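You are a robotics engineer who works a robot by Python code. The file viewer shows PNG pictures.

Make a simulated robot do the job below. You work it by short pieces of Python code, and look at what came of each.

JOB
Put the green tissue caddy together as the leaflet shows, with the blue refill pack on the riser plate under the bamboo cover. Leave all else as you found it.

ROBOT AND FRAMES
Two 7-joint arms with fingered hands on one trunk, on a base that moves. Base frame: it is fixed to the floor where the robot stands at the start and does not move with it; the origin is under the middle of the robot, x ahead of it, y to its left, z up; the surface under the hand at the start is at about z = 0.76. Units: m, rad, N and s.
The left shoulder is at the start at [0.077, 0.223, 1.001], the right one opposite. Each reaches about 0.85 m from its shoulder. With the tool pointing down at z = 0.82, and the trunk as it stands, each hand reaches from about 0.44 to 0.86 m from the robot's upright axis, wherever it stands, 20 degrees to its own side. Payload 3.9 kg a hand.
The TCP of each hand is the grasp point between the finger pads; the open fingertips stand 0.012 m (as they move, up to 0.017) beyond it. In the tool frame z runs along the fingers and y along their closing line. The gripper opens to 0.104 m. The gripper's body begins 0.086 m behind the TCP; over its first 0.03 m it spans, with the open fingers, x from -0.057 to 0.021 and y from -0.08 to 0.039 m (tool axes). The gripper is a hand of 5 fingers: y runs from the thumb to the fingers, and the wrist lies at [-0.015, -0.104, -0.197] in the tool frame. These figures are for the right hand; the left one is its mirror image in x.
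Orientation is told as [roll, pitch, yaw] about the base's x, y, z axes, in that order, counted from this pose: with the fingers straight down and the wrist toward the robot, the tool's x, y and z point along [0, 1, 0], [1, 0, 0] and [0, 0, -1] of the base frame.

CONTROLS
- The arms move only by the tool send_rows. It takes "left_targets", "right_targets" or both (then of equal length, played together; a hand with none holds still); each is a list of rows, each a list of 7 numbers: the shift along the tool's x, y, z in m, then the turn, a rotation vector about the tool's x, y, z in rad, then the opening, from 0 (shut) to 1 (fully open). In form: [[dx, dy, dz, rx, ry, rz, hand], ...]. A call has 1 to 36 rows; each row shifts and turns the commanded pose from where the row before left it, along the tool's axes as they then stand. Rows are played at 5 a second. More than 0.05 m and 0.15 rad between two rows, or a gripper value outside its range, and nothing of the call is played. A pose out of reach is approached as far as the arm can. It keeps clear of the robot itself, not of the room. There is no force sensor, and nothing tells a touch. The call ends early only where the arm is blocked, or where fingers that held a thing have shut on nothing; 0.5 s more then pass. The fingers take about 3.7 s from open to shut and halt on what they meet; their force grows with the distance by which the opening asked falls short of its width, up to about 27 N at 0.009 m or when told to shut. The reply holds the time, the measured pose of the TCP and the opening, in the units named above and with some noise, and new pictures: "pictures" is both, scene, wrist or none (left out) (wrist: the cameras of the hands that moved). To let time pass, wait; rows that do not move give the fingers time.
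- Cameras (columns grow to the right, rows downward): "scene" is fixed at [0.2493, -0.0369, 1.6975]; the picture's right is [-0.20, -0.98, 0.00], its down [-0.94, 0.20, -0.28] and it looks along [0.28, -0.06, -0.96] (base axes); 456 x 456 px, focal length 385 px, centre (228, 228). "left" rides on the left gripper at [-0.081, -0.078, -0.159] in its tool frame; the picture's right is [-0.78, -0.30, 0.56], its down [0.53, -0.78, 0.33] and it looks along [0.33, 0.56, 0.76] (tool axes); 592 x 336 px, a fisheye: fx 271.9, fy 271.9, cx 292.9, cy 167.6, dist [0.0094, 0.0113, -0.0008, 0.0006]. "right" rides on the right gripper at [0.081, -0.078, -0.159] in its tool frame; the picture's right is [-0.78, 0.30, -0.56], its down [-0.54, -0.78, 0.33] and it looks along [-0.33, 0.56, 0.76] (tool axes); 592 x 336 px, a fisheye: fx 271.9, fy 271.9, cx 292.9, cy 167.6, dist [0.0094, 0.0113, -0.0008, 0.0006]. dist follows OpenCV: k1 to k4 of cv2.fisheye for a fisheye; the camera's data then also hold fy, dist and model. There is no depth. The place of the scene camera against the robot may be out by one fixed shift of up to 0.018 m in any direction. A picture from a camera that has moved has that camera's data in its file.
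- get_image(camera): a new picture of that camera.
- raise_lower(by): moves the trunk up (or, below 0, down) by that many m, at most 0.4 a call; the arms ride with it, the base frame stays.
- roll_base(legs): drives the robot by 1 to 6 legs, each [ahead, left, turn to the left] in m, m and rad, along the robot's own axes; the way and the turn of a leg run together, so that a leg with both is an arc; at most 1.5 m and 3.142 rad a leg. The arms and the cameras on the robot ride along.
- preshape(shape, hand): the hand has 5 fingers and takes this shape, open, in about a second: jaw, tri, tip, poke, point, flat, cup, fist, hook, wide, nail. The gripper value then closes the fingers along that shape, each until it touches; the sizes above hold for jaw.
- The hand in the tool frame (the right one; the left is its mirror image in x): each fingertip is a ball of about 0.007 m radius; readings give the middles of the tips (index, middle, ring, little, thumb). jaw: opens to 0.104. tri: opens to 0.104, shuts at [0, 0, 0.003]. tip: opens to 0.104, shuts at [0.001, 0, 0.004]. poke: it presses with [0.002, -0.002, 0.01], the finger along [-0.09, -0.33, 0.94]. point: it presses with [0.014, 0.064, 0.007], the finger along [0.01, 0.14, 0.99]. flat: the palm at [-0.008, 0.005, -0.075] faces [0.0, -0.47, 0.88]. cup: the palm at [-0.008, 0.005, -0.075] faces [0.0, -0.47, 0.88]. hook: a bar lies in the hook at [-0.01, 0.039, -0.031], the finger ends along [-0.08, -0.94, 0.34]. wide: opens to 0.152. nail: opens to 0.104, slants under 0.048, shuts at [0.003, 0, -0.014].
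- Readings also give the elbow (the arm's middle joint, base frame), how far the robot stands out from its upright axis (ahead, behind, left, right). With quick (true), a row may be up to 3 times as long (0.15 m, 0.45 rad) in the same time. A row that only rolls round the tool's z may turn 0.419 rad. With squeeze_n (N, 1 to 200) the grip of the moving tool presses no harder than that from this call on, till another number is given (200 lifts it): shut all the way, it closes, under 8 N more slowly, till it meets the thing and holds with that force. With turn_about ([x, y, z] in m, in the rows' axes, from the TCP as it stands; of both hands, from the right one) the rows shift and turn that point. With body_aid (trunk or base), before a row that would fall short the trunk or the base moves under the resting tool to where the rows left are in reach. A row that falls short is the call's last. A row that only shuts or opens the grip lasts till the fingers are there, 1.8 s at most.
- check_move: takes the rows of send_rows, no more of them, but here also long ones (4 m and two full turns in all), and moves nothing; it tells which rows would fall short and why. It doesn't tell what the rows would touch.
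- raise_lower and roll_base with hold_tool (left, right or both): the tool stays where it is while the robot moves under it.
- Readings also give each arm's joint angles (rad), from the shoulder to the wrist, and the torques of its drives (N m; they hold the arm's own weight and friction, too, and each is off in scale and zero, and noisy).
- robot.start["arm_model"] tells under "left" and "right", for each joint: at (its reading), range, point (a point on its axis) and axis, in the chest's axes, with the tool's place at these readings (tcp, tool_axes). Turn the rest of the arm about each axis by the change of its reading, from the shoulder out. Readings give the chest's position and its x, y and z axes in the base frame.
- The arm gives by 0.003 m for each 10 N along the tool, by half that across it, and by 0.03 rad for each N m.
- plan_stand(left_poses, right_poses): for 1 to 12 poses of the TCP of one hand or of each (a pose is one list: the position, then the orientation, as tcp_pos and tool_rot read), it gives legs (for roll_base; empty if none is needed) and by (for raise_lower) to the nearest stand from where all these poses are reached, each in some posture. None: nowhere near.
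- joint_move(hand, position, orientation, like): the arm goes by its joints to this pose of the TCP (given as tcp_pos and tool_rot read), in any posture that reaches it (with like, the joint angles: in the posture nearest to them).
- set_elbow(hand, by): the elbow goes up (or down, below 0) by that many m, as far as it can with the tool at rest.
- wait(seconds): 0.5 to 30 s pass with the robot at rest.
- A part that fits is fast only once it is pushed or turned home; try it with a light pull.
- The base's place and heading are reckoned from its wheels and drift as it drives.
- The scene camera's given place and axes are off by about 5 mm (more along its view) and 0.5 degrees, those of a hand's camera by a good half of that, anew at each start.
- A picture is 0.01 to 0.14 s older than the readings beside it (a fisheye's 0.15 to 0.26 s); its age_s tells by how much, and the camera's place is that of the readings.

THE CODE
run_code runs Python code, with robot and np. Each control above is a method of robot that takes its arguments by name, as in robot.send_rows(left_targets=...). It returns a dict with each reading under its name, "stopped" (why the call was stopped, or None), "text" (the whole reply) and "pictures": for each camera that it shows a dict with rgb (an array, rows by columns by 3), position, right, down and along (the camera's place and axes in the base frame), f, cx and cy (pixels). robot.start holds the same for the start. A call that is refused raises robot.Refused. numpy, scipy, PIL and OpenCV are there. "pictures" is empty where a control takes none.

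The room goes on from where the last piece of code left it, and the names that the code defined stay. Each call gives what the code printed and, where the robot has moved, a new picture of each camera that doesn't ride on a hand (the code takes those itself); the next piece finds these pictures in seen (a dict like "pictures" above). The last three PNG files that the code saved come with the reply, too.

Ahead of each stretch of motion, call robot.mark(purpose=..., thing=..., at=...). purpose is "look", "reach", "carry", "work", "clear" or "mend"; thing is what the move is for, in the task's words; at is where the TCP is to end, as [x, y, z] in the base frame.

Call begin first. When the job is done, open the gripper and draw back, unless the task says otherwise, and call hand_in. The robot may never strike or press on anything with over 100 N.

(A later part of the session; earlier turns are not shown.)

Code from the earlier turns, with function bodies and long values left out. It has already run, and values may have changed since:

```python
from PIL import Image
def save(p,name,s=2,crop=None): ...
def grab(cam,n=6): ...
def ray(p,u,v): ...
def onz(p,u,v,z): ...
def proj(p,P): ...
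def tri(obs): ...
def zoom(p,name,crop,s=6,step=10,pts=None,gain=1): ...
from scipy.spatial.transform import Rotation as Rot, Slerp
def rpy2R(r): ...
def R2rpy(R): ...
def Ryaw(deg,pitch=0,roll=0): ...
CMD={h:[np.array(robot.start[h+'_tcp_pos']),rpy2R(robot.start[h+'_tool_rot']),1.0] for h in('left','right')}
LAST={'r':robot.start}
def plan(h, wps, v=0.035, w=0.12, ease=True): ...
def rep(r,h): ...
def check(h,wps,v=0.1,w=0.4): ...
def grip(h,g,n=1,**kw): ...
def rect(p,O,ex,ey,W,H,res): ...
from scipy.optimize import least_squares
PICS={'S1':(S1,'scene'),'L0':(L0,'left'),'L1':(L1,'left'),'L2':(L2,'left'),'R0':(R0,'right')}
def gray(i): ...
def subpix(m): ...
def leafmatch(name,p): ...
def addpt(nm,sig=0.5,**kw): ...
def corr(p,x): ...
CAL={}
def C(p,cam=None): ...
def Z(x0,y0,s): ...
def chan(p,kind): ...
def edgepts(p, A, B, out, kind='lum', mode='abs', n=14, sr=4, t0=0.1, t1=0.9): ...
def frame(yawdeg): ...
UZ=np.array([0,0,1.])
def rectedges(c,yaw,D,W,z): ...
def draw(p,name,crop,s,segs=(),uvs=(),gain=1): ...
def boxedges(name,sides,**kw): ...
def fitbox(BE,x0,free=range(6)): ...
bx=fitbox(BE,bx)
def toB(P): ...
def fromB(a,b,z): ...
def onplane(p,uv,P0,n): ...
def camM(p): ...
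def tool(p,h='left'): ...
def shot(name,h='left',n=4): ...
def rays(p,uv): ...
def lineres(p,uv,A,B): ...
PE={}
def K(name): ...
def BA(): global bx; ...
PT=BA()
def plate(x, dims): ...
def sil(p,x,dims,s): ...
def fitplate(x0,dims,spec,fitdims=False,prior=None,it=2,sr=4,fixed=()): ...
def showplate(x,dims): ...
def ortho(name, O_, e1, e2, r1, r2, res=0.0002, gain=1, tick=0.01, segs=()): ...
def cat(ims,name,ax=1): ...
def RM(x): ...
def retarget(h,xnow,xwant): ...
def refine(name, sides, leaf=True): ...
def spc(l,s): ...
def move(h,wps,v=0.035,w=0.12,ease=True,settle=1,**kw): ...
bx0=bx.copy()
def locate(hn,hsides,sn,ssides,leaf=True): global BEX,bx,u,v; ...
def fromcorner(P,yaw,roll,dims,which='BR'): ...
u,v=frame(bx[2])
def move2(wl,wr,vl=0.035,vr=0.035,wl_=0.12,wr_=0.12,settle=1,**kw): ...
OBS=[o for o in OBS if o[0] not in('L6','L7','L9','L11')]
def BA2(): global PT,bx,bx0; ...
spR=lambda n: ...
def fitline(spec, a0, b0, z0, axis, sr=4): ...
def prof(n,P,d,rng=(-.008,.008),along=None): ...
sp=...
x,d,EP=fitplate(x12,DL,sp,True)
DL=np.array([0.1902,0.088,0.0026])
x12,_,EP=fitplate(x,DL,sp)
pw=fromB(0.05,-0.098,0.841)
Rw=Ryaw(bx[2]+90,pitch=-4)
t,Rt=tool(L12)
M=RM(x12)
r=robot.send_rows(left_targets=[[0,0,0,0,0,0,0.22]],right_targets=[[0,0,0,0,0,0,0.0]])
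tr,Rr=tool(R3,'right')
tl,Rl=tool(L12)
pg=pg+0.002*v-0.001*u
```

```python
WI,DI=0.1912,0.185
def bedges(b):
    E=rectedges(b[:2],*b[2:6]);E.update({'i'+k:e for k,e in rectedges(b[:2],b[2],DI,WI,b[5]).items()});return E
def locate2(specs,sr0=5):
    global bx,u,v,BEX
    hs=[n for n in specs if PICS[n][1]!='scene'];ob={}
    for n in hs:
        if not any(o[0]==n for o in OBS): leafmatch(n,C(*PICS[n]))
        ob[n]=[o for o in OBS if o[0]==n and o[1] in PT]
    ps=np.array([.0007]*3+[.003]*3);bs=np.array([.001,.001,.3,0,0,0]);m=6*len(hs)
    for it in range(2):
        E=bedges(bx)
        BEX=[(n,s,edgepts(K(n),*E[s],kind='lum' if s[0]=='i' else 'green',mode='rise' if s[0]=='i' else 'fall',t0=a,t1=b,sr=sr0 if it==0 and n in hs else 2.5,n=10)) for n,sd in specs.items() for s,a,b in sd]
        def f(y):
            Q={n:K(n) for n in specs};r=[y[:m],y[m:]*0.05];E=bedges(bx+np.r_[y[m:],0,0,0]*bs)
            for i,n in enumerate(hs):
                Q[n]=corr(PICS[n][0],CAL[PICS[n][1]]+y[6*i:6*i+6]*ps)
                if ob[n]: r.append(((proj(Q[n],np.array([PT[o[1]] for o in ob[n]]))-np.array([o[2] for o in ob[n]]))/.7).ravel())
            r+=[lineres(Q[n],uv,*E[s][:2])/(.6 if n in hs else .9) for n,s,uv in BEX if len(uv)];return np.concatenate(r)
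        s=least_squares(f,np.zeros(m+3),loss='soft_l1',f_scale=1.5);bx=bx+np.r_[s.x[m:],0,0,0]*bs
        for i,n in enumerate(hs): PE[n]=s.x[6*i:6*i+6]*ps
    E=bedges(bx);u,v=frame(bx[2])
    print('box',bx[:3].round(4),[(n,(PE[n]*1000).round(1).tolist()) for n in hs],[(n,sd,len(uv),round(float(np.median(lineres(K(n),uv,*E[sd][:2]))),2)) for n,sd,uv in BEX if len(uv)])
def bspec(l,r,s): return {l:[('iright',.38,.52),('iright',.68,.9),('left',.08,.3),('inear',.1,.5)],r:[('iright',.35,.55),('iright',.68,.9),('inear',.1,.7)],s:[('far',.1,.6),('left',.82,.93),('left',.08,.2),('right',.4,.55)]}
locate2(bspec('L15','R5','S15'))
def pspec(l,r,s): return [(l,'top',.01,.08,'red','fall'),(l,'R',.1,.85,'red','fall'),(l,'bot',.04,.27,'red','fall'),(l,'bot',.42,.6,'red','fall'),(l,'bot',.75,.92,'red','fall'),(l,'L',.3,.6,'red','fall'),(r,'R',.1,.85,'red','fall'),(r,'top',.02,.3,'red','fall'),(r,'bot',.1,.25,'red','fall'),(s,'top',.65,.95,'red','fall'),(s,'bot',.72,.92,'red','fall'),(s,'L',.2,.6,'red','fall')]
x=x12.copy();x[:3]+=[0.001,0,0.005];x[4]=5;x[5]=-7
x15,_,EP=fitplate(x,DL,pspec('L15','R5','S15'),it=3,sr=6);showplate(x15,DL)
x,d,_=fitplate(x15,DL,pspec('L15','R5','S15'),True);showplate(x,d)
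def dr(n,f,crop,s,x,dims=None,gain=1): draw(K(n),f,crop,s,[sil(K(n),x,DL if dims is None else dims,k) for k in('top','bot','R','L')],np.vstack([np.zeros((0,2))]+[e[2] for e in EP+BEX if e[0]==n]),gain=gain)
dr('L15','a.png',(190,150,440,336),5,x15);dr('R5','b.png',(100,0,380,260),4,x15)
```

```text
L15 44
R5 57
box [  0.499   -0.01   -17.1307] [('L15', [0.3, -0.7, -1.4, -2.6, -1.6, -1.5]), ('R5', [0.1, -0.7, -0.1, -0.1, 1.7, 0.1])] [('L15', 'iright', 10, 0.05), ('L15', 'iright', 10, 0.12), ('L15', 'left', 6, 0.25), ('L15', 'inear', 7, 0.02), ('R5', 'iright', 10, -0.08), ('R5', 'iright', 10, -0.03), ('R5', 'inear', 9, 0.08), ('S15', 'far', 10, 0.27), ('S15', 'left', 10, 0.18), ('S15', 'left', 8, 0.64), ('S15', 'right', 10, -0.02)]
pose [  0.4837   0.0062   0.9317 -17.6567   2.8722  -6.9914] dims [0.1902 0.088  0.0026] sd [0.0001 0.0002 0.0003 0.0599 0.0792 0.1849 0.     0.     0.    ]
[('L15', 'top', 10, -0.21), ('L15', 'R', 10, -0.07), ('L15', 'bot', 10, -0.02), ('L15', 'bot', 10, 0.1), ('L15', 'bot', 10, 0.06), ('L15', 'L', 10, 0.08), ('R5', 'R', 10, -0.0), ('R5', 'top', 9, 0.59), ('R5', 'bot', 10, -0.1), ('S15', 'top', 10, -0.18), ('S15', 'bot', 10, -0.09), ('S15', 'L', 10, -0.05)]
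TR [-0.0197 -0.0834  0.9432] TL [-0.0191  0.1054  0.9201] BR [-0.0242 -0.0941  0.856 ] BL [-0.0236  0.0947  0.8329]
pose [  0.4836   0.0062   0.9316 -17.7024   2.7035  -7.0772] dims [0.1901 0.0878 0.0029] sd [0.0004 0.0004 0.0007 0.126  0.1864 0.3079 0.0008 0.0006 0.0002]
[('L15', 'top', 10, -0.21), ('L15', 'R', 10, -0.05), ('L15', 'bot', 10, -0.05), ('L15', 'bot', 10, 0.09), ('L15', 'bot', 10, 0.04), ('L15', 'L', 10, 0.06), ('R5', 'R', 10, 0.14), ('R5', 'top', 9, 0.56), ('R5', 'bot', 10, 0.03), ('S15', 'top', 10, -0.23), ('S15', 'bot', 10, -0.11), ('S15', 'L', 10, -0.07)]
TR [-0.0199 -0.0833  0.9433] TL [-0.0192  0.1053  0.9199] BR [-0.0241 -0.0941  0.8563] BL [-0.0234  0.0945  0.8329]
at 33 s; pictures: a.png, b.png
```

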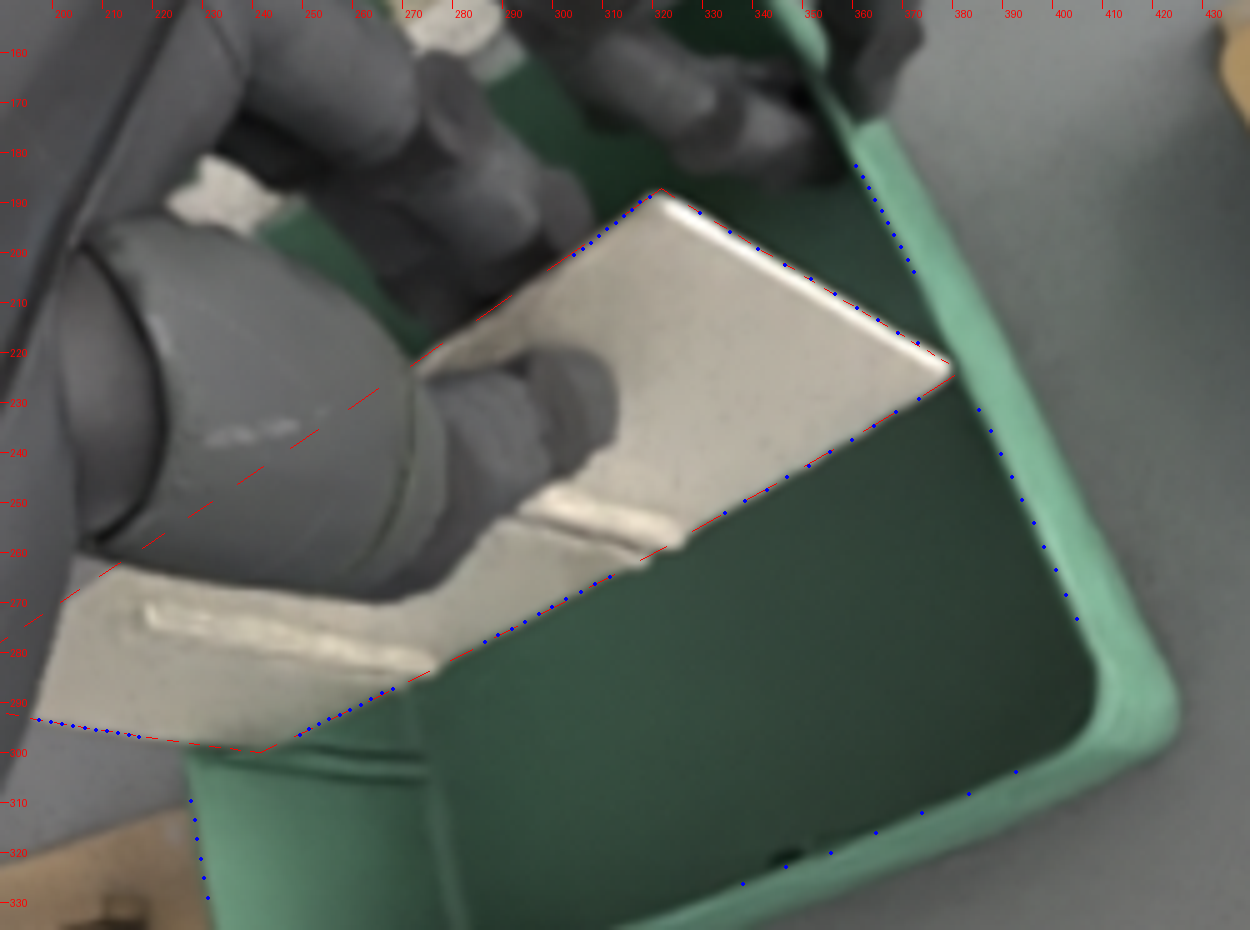

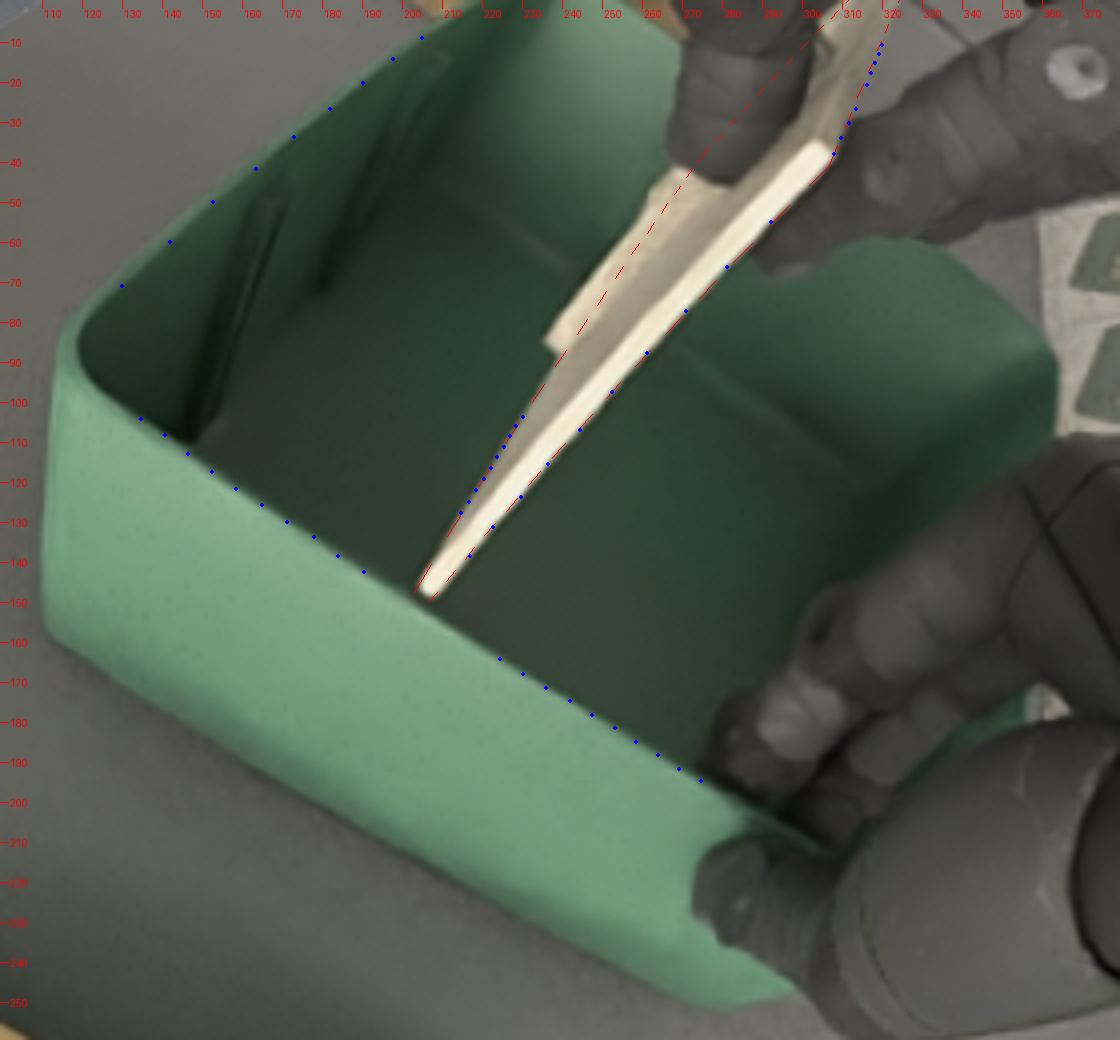

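```python
GA=-0.0242
xw=fromcorner(fromB(GA-0.0002,-0.0942,0.841),bx[2]-0.3,-1.5,DL);showplate(xw,DL)
p,R_=retarget('left',x15,xw);print(p-CMD['left'][0],np.degrees(R2rpy(R_)))
robot.mark(purpose='carry',thing='long divider',at=p.round(4).tolist())
move('left',[(p,R_,None)],v=0.003,w=0.02,settle=2)
shot('L16');shot('R6','right');shot('S16','scene');locate2(bspec('L16','R6','S16'))
x16,_,EP=fitplate(xw,DL,[(a,b,c,min(d,.7) if b=='R' else d,e,f) for a,b,c,d,e,f in pspec('L16','R6','S16')],it=3,sr=5);showplate(x16,DL)
dr('L16','a.png',(190,150,440,336),5,x16);dr('R6','b.png',(100,0,380,260),4,x16)
```

```text
TR [-0.0244 -0.0919  0.929 ] TL [-0.0234  0.0982  0.924 ] BR [-0.0244 -0.0942  0.841 ] BL [-0.0234  0.0959  0.836 ]
[-0.00552145 -0.00522746 -0.0112767 ] [  2.56119271  -8.31200468 -18.46122343]
left t 34.7 pos [0.4598, -0.0605, 0.9173] rot [  2.3  -8.7 -18.4] w 0.0001 err mm [-0.6  1.3  6.1] stopped None
   q [1.929, 0.237, -1.347, 2.056, 0.986, -1.688, 1.398] tau [10.61, -1.45, 2.71, 0.14, 0.54, 0.71, -0.17] elbow [0.3954, 0.2824, 1.0448]
L16 tcp [ 0.4612 -0.0586  0.9173] rpy [  2.22  -8.71 -18.25] err mm [0.9 3.3 6.1] deg [-0.44 -0.27  0.16]
R6 tcp [ 0.5162 -0.1183  0.8402] rpy [ 0.01 -4.   72.05] err mm [-1.5 -0.9 -0.8] deg [0.   0.01 0.23]
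L16 33
R6 57
box [  0.4942  -0.0115 -14.2219] [('L16', [2.2, 2.6, 2.0, 10.8, -4.7, -5.5]), ('R6', [0.9, -1.6, 1.1, 0.0, 1.8, -2.2])] [('L16', 'iright', 10, -0.25), ('L16', 'iright', 4, -0.26), ('L16', 'left', 5, -2.91), ('L16', 'inear', 6, 0.02), ('R6', 'inear', 5, -0.08), ('S16', 'far', 10, -0.01), ('S16', 'left', 10, -0.36), ('S16', 'left', 8, -0.1), ('S16', 'right', 8, -0.39)]
pose [  0.4784  -0.0012   0.928  -19.4318  -0.634   -1.6801] dims [0.1902 0.088  0.0026] sd [0.0007 0.0008 0.0032 0.4574 0.3446 1.8817 0.     0.     0.    ]
[('L16', 'top', 2, 0.0), ('L16', 'R', 3, -0.89), ('R6', 'R', 10, -0.45), ('R6', 'top', 7, -0.69), ('S16', 'bot', 2, 1.78)]
TR [-0.0265 -0.0887  0.9308] TL [-0.0092  0.1007  0.9252] BR [-0.0258 -0.0913  0.8428] BL [-0.0084  0.098   0.8372]
at 35 s; pictures: scene, a.png, b.png
```

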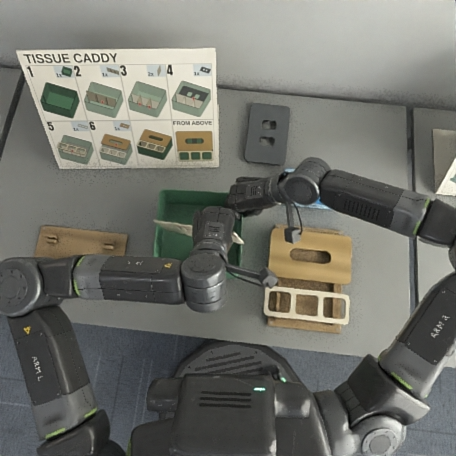

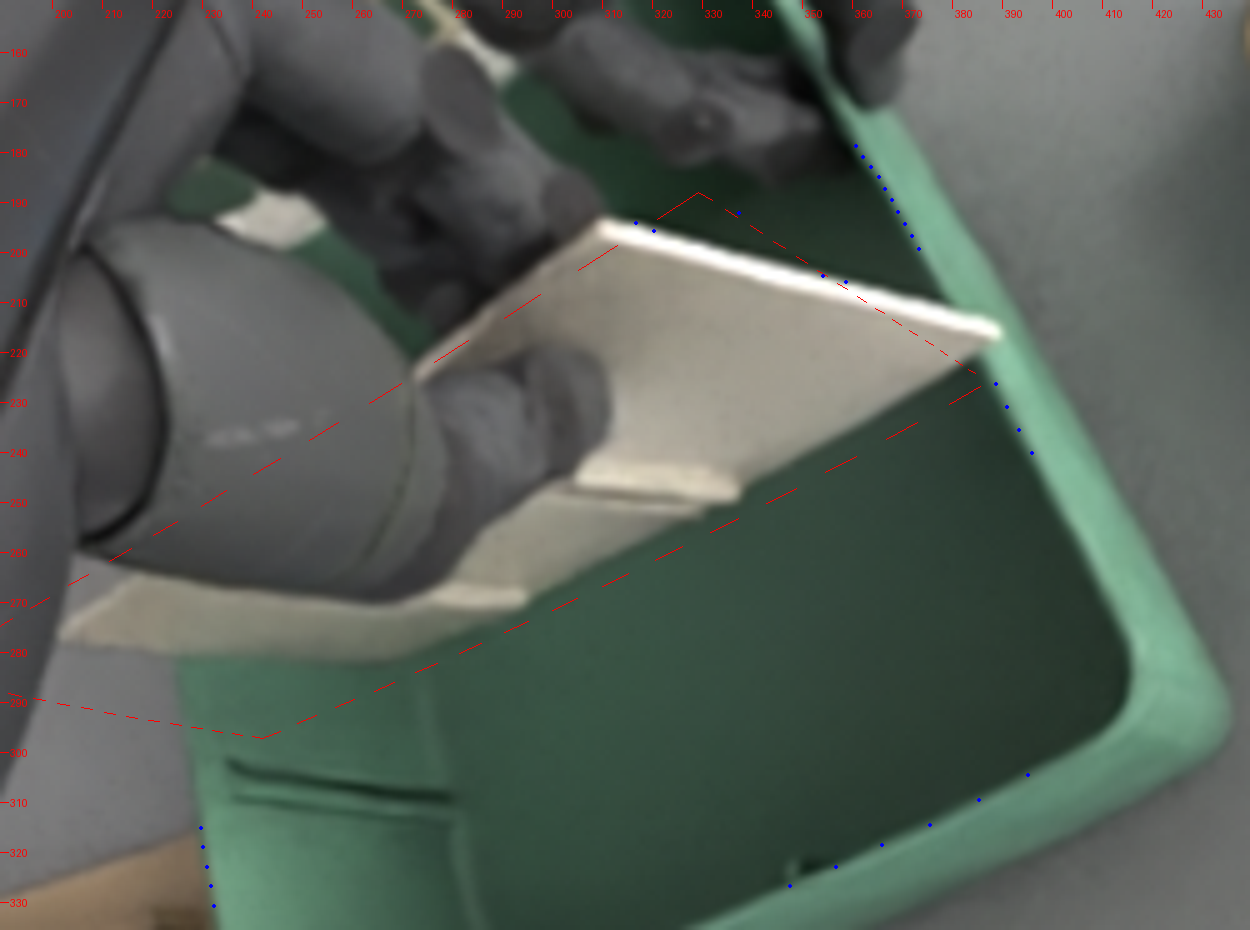

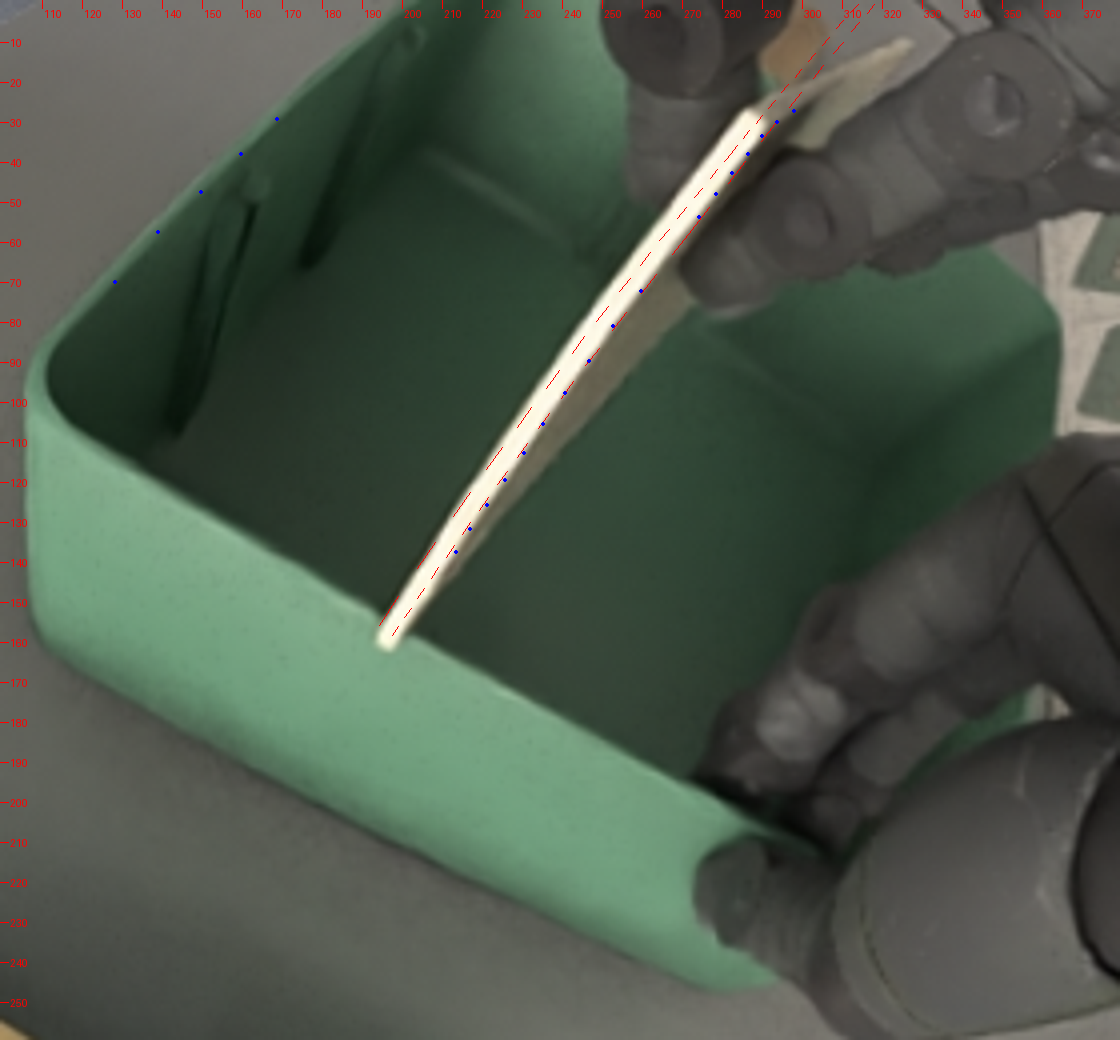

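```python
zl=Z(190,150,5);zr=Z(100,0,4)
OBS=[o for o in OBS if o[0]!='L16'];PE['L16']=PE['L15'].copy();PE['R6']=PE['R5'].copy()
bx[:3]=[0.4952,-0.0125,-14.6]
b=bspec('L16','R6','S16');b['S16']=b['S16'][:3];locate2(b,sr0=7)
TR,e=tri([(K('L16'),*zl(601,227)),(K('R6'),*zr(757,112))]);print(toB(TR),e)
BR,e=tri([(K('L16'),*zl(1000,333)),(K('R6'),*zr(383,648))]);print(toB(BR),e)
TL,e=tri([(K('L16'),*zl(58,637)),(K('R6'),*zr(912,43))]);print(toB(TL),e,np.linalg.norm(TL-TR),np.linalg.norm(BR-TR))
def from3(TL,TR,BR):
    l=(TL-TR)/np.linalg.norm(TL-TR);up=TR-BR;up-=l*(up@l);up/=np.linalg.norm(up)
    return np.r_[(TL+TR)/2,Rot.from_matrix(np.c_[np.cross(l,up),l,up]).as_euler('ZYX',degrees=True)]
x=from3(TL,TR,BR);print(x)
sp=[s for s in pspec('L16','R6','S16') if s[0]!='R6']+[('R6','Rm',.1,.85,'red','ridge')]
x16,_,EP=fitplate(x,DL,sp,it=3,sr=4);showplate(x16,DL)
t,Rt=tool(L16);print('tcp in plate',(RM(x16).T@(t-x16[:3])).round(4),L16['r']['left_fingertips'])
dr('L16','a.png',(190,150,440,336),5,x16);dr('S16','b.png',(130,170,280,300),6,x16)
```

```text
L16 33
box [  0.4935  -0.0112 -14.0824] [('L16', [0.3, -0.4, -0.2, 1.5, -1.1, -1.0]), ('R6', [1.4, -3.1, 1.3, -1.8, 1.0, -0.3])] [('L16', 'iright', 10, -0.14), ('L16', 'iright', 10, 0.06), ('L16', 'inear', 6, -0.09), ('R6', 'iright', 10, -0.2), ('R6', 'iright', 10, 0.05), ('R6', 'inear', 9, -0.04), ('S16', 'far', 10, -0.36), ('S16', 'left', 10, -0.31), ('S16', 'left', 6, -0.09)]
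[-0.02663815 -0.07882527  0.94206664] [array([-0.3, -0.2]), array([-0.6,  0.1])]
[-0.02580006 -0.10031395  0.85571641] [array([-0.5, -0.1]), array([-0.7,  0.3])]
[0.0078395  0.10161613 0.89542923] [array([-0.4, -0.4]), array([-0.6,  0.1])] 0.18953325685531383 0.08898779288904568
[  0.48716969   0.0020964    0.91874793 -24.12921003  -3.03214544 -14.26514735]
pose [  0.487    0.0017   0.9183 -24.3946  -3.0626 -14.4682] dims [0.1902 0.088  0.0026] sd [0.0002 0.0002 0.0004 0.0688 0.1044 0.2407 0.     0.     0.    ]
[('L16', 'top', 10, 0.1), ('L16', 'R', 10, 0.05), ('L16', 'bot', 10, -0.1), ('L16', 'bot', 10, 0.01), ('L16', 'bot', 8, -0.07), ('L16', 'L', 10, 0.16), ('S16', 'top', 10, -0.19), ('S16', 'bot', 10, 0.05), ('S16', 'L', 10, -0.34), ('R6', 'Rm', 10, -0.0)]
TR [-0.0272 -0.0794  0.942 ] TL [0.0083 0.1013 0.8946] BR [-0.0266 -0.1018  0.8569] BL [0.0088 0.0789 0.8095]
tcp in plate [ 0.0014 -0.0632 -0.0174] [[-0.0098, 0.0036, 0.0043], [0.0081, 0.0056, 0.0053], [0.0247, -0.0042, -0.065], [0.0372, -0.0063, -0.07], [0.0005, -0.0067, 0.0019]]
at 35 s; pictures: a.png, b.png
```

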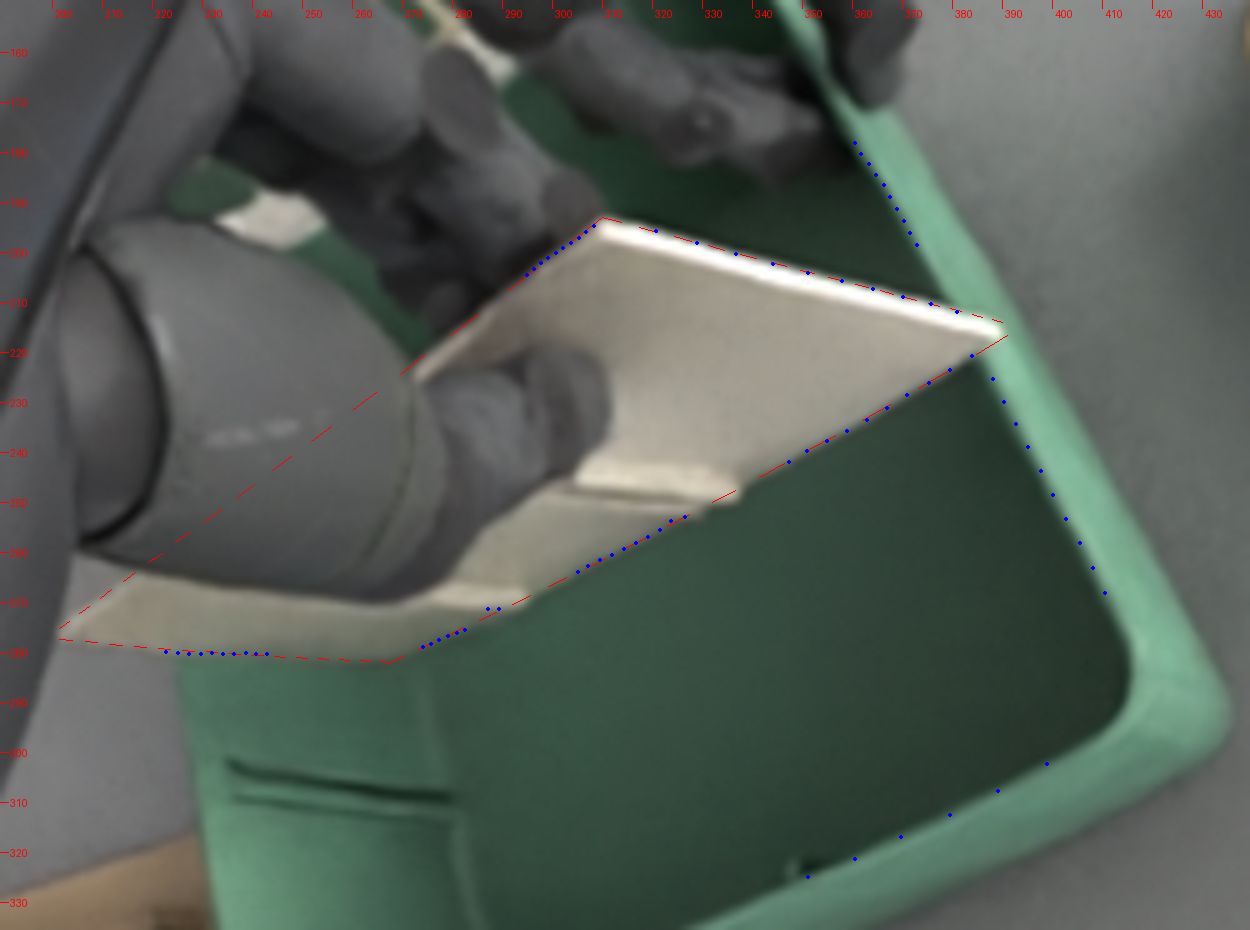

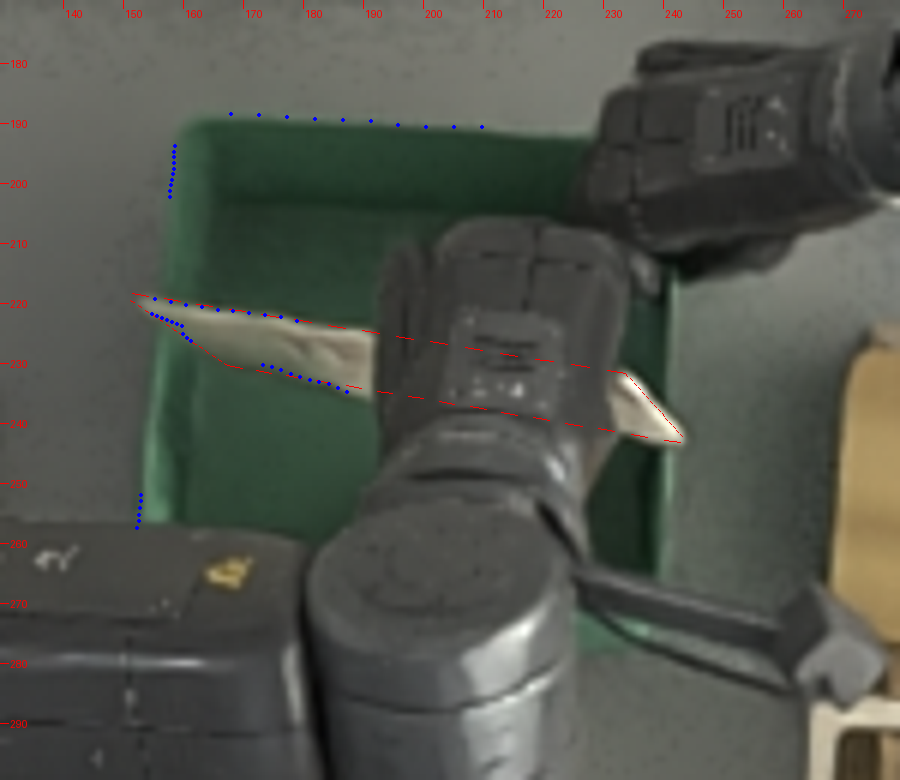

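```python
xw=fromcorner(fromB(GA,-0.097,0.868),bx[2]-2.5,-2.5,DL);showplate(xw,DL)
x=x16.copy();x[:3]-=[0.001,0.002,0.005]   # the arm springs on by this much when unloaded
p,R_=retarget('left',x,xw);print(p-CMD['left'][0],np.degrees(R2rpy(R_)))
check('left',[(p,R_,None),(p-[0,0,0.07],None,None)])
robot.mark(purpose='mend',thing='long divider',at=p.round(4).tolist())
pl=CMD['left'][0].copy();pr=CMD['right'][0].copy()
a,ea=plan('left',[(pl+[0,0,0.008],None,None),(p,R_,None)],0.004,0.04)
CMD['right'][2]=0.22
b,eb=plan('right',[(pr+[0,0,0.04],None,None),(pr+[0,0,0.055]-0.025*u*0-0.025*v+0.006*u,None,None)],0.02)
b=[[0,0,0,0,0,0,0.22]]*5+b;n=max(len(a),len(b))+2
a+=[[0,0,0,0,0,0,0]]*(n-len(a));b+=[[0,0,0,0,0,0,0.22]]*(n-len(b))
r=robot.send_rows(left_targets=a,right_targets=b);CMD['left']=ea;CMD['right']=eb;LAST['r']=r;rep(r,'left');rep(r,'right')
shot('L17');shot('R7','right');shot('S17','scene');save(L17,'a.png');save(R7,'b.png')
```

```text
TR [-0.024  -0.0932  0.9559] TL [-0.0157  0.0967  0.9476] BR [-0.0242 -0.097   0.868 ] BL [-0.0159  0.0928  0.8597]
[-0.002333   -0.00546506  0.02460345] [ 14.85806439  -6.37243368 -11.90551944]
every row is in reach
left fingertips at the last pose, as now bent (base frame): [[0.46, -0.076, 0.862], [0.465, -0.059, 0.865], [0.447, -0.057, 0.936], [0.446, -0.046, 0.944], [0.452, -0.064, 0.865]]
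left t 37.4 pos [0.4573, -0.0658, 0.9374] rot [ 14.8  -6.3 -11.9] w 0.0001 err mm [-0.8  1.5  1.6] stopped None
   q [2.222, 0.065, -1.531, 1.878, 1.222, -1.752, 1.478] tau [13.39, 2.66, 5.16, -2.7, -0.99, -0.14, -0.17] elbow [0.3776, 0.2234, 1.1327]
right t 37.4 pos [0.5171, -0.1435, 0.898] rot [ 0.  -4.  72.1] w 0.0229 err mm [-0.3 -0.3  2. ] stopped None
   q [-0.682, 2.293, 0.979, 1.791, 2.384, -0.801, -0.672] tau [12.72, 3.53, 6.48, -2.56, 0.36, 0.64, -0.03] elbow [0.2653, -0.4567, 1.1296]
L17 tcp [ 0.4573 -0.0658  0.9385] rpy [ 14.94  -6.25 -11.89] err mm [-0.8  1.5  2.6] deg [0.11 0.1  0.03]
R7 tcp [ 0.5152 -0.1436  0.8963] rpy [-0.03 -3.97 72.01] err mm [-2.2 -0.4  0.3] deg [-0.04 -0.02  0.19]
at 37 s; pictures: scene, a.png, b.png
```

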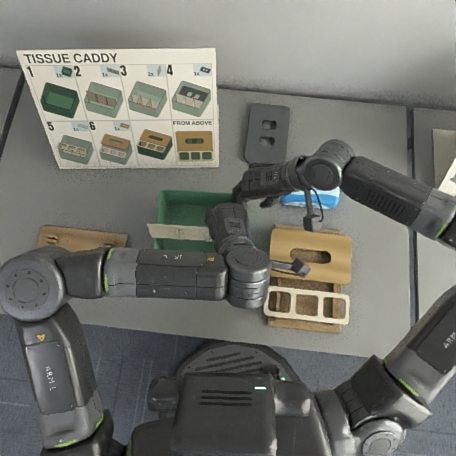

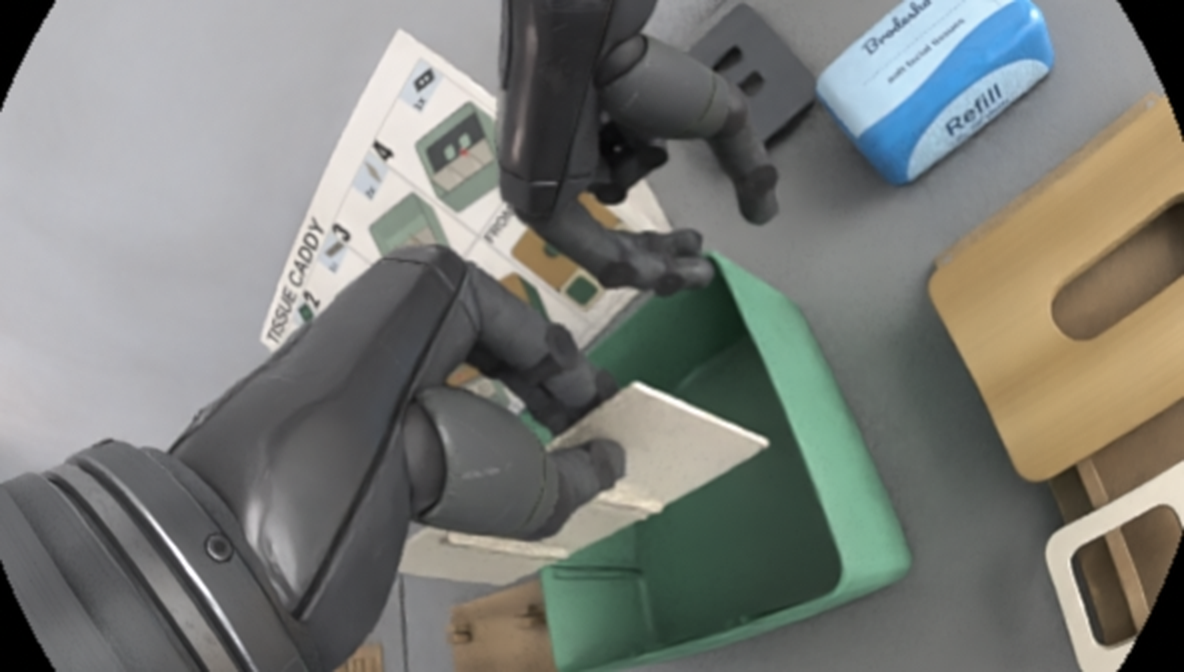

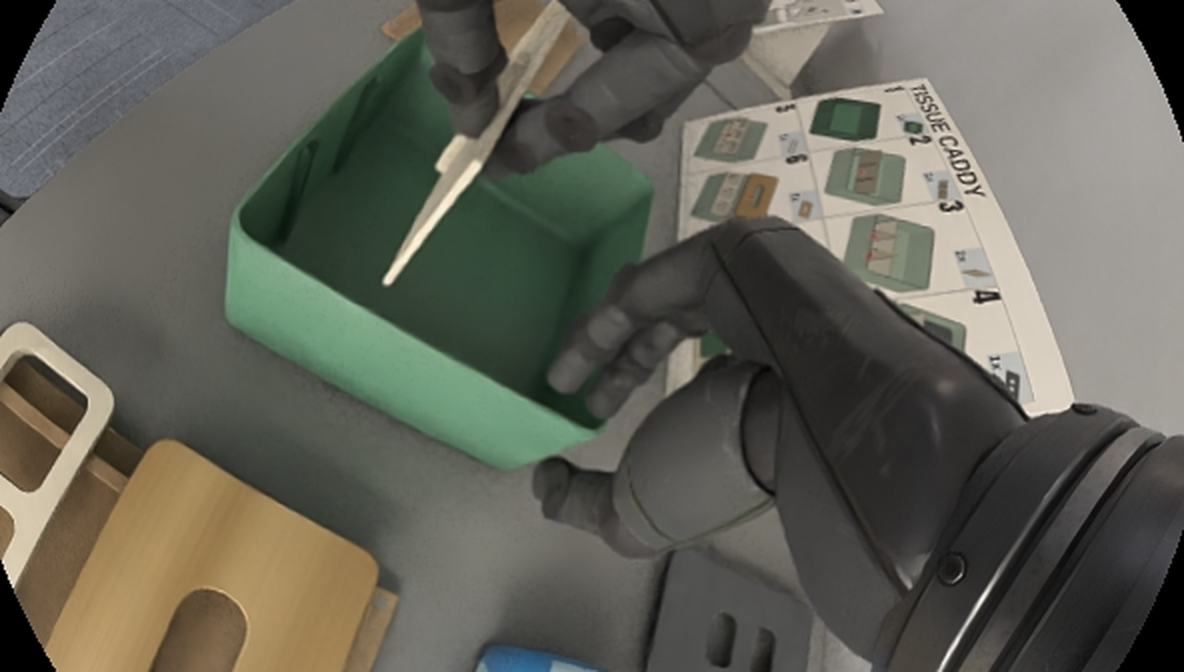

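```python
def bspec(l,r,s): return {l:[('iright',.15,.5),('iright',.68,.9),('left',.08,.3),('far',.3,.5)],r:[('iright',.12,.55),('iright',.68,.9),('inear',.1,.8),('left',.75,.92)],s:[('far',.1,.5),('left',.65,.93),('left',.1,.2)]}
def pspec(l,r,s): return [(l,'top',.01,.06,'red','fall'),(l,'R',.1,.8,'red','fall'),(l,'bot',.04,.27,'red','fall'),(l,'bot',.42,.6,'red','fall'),(l,'bot',.78,.92,'blue','fall'),(l,'L',.35,.7,'blue','fall'),(r,'R',.25,.8,'red','fall'),(r,'top',.3,.4,'red','fall'),(r,'bot',.1,.25,'red','fall'),(s,'top',.4,.95,'red','fall'),(s,'bot',.72,.92,'red','fall'),(s,'L',.2,.8,'red','fall')]
locate2(bspec('L17','R7','S17'),sr0=6)
TR,e=tri([(K('L17'),318,192),(K('R7'),239,82)]);BR,e2=tri([(K('L17'),384,221),(K('R7'),193,142)]);print(toB(TR),toB(BR),e,e2)
BL=onplane(K('L17'),(252,291),BR,u);print(toB(BL));x=from3(TR+(BL-BR)/np.linalg.norm(BL-BR)*.19,TR,BR);print(x)
x17,_,EP=fitplate(x,DL,pspec('L17','R7','S17'),it=3,sr=5);showplate(x17,DL)
x,d,_=fitplate(x17,DL,pspec('L17','R7','S17'),True);showplate(x,d)
dr('L17','a.png',(190,120,470,336),4.5,x17);dr('R7','b.png',(100,0,380,260),4,x17)
cat([ortho('L17',fromB(0,b,0),u,UZ,(-.05,0),(.755,.865),.000125,1.5) for b in(.0905,.093,.0955)],'c.png')
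```

```text
L17 23
R7 45
box [  0.4929  -0.0104 -14.4049] [('L17', [0.3, 0.4, -0.0, -1.8, -0.7, -3.2]), ('R7', [0.9, -0.7, 0.2, 0.6, 4.1, 1.3])] [('L17', 'iright', 10, 0.11), ('L17', 'iright', 10, -0.01), ('L17', 'left', 10, -0.1), ('L17', 'far', 5, 0.09), ('R7', 'iright', 10, -0.05), ('R7', 'iright', 10, 0.16), ('R7', 'inear', 10, 0.08), ('R7', 'left', 10, 0.15), ('S17', 'far', 10, 0.09), ('S17', 'left', 10, 0.09)]
[-0.02087546 -0.09396639  0.949377  ] [-0.02370892 -0.08533569  0.86230556] [array([0.6, 0. ]), array([ 0.6, -0.5])] [array([-0.4,  0. ]), array([-0.3,  0.3])]
[-0.02370892  0.12636149  0.86562364]
[  0.47292635  -0.00424867   0.95086582 -14.37574516   1.86096239   0.89843647]
pose [  0.4692  -0.005    0.9602 -12.4882   1.7939   5.5517] dims [0.1902 0.088  0.0026] sd [0.0002 0.0002 0.0003 0.0686 0.0878 0.2158 0.     0.     0.    ]
[('L17', 'top', 10, -0.01), ('L17', 'R', 10, 0.31), ('L17', 'bot', 10, -0.01), ('L17', 'bot', 10, -0.13), ('L17', 'bot', 10, -0.25), ('L17', 'L', 10, 0.28), ('R7', 'R', 10, -0.37), ('R7', 'top', 10, -0.26), ('R7', 'bot', 10, -0.08), ('S17', 'top', 10, 1.1), ('S17', 'bot', 10, 0.94), ('S17', 'L', 10, -1.26)]
TR [-0.0214 -0.0953  0.951 ] TL [-0.0272  0.0939  0.9694] BR [-0.0244 -0.0869  0.8634] BL [-0.0302  0.1023  0.8818]
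pose [  0.468   -0.0066   0.9613 -12.4246   1.0986   6.2188] dims [0.1866 0.0886 0.0036] sd [0.0002 0.0003 0.0005 0.1182 0.2138 0.2882 0.0005 0.0007 0.0003]
[('L17', 'top', 10, -0.06), ('L17', 'R', 10, -0.03), ('L17', 'bot', 10, 0.09), ('L17', 'bot', 10, -0.1), ('L17', 'bot', 10, -0.34), ('L17', 'L', 10, 0.23), ('R7', 'R', 10, 0.1), ('R7', 'top', 10, -0.04), ('R7', 'bot', 10, 0.04), ('S17', 'top', 10, 0.99), ('S17', 'bot', 10, 0.98), ('S17', 'L', 10, -0.08)]
TR [-0.022  -0.0952  0.9512] TL [-0.0281  0.0902  0.9714] BR [-0.0241 -0.0857  0.8631] BL [-0.0301  0.0997  0.8833]
at 37 s; pictures: a.png, b.png, c.png
```

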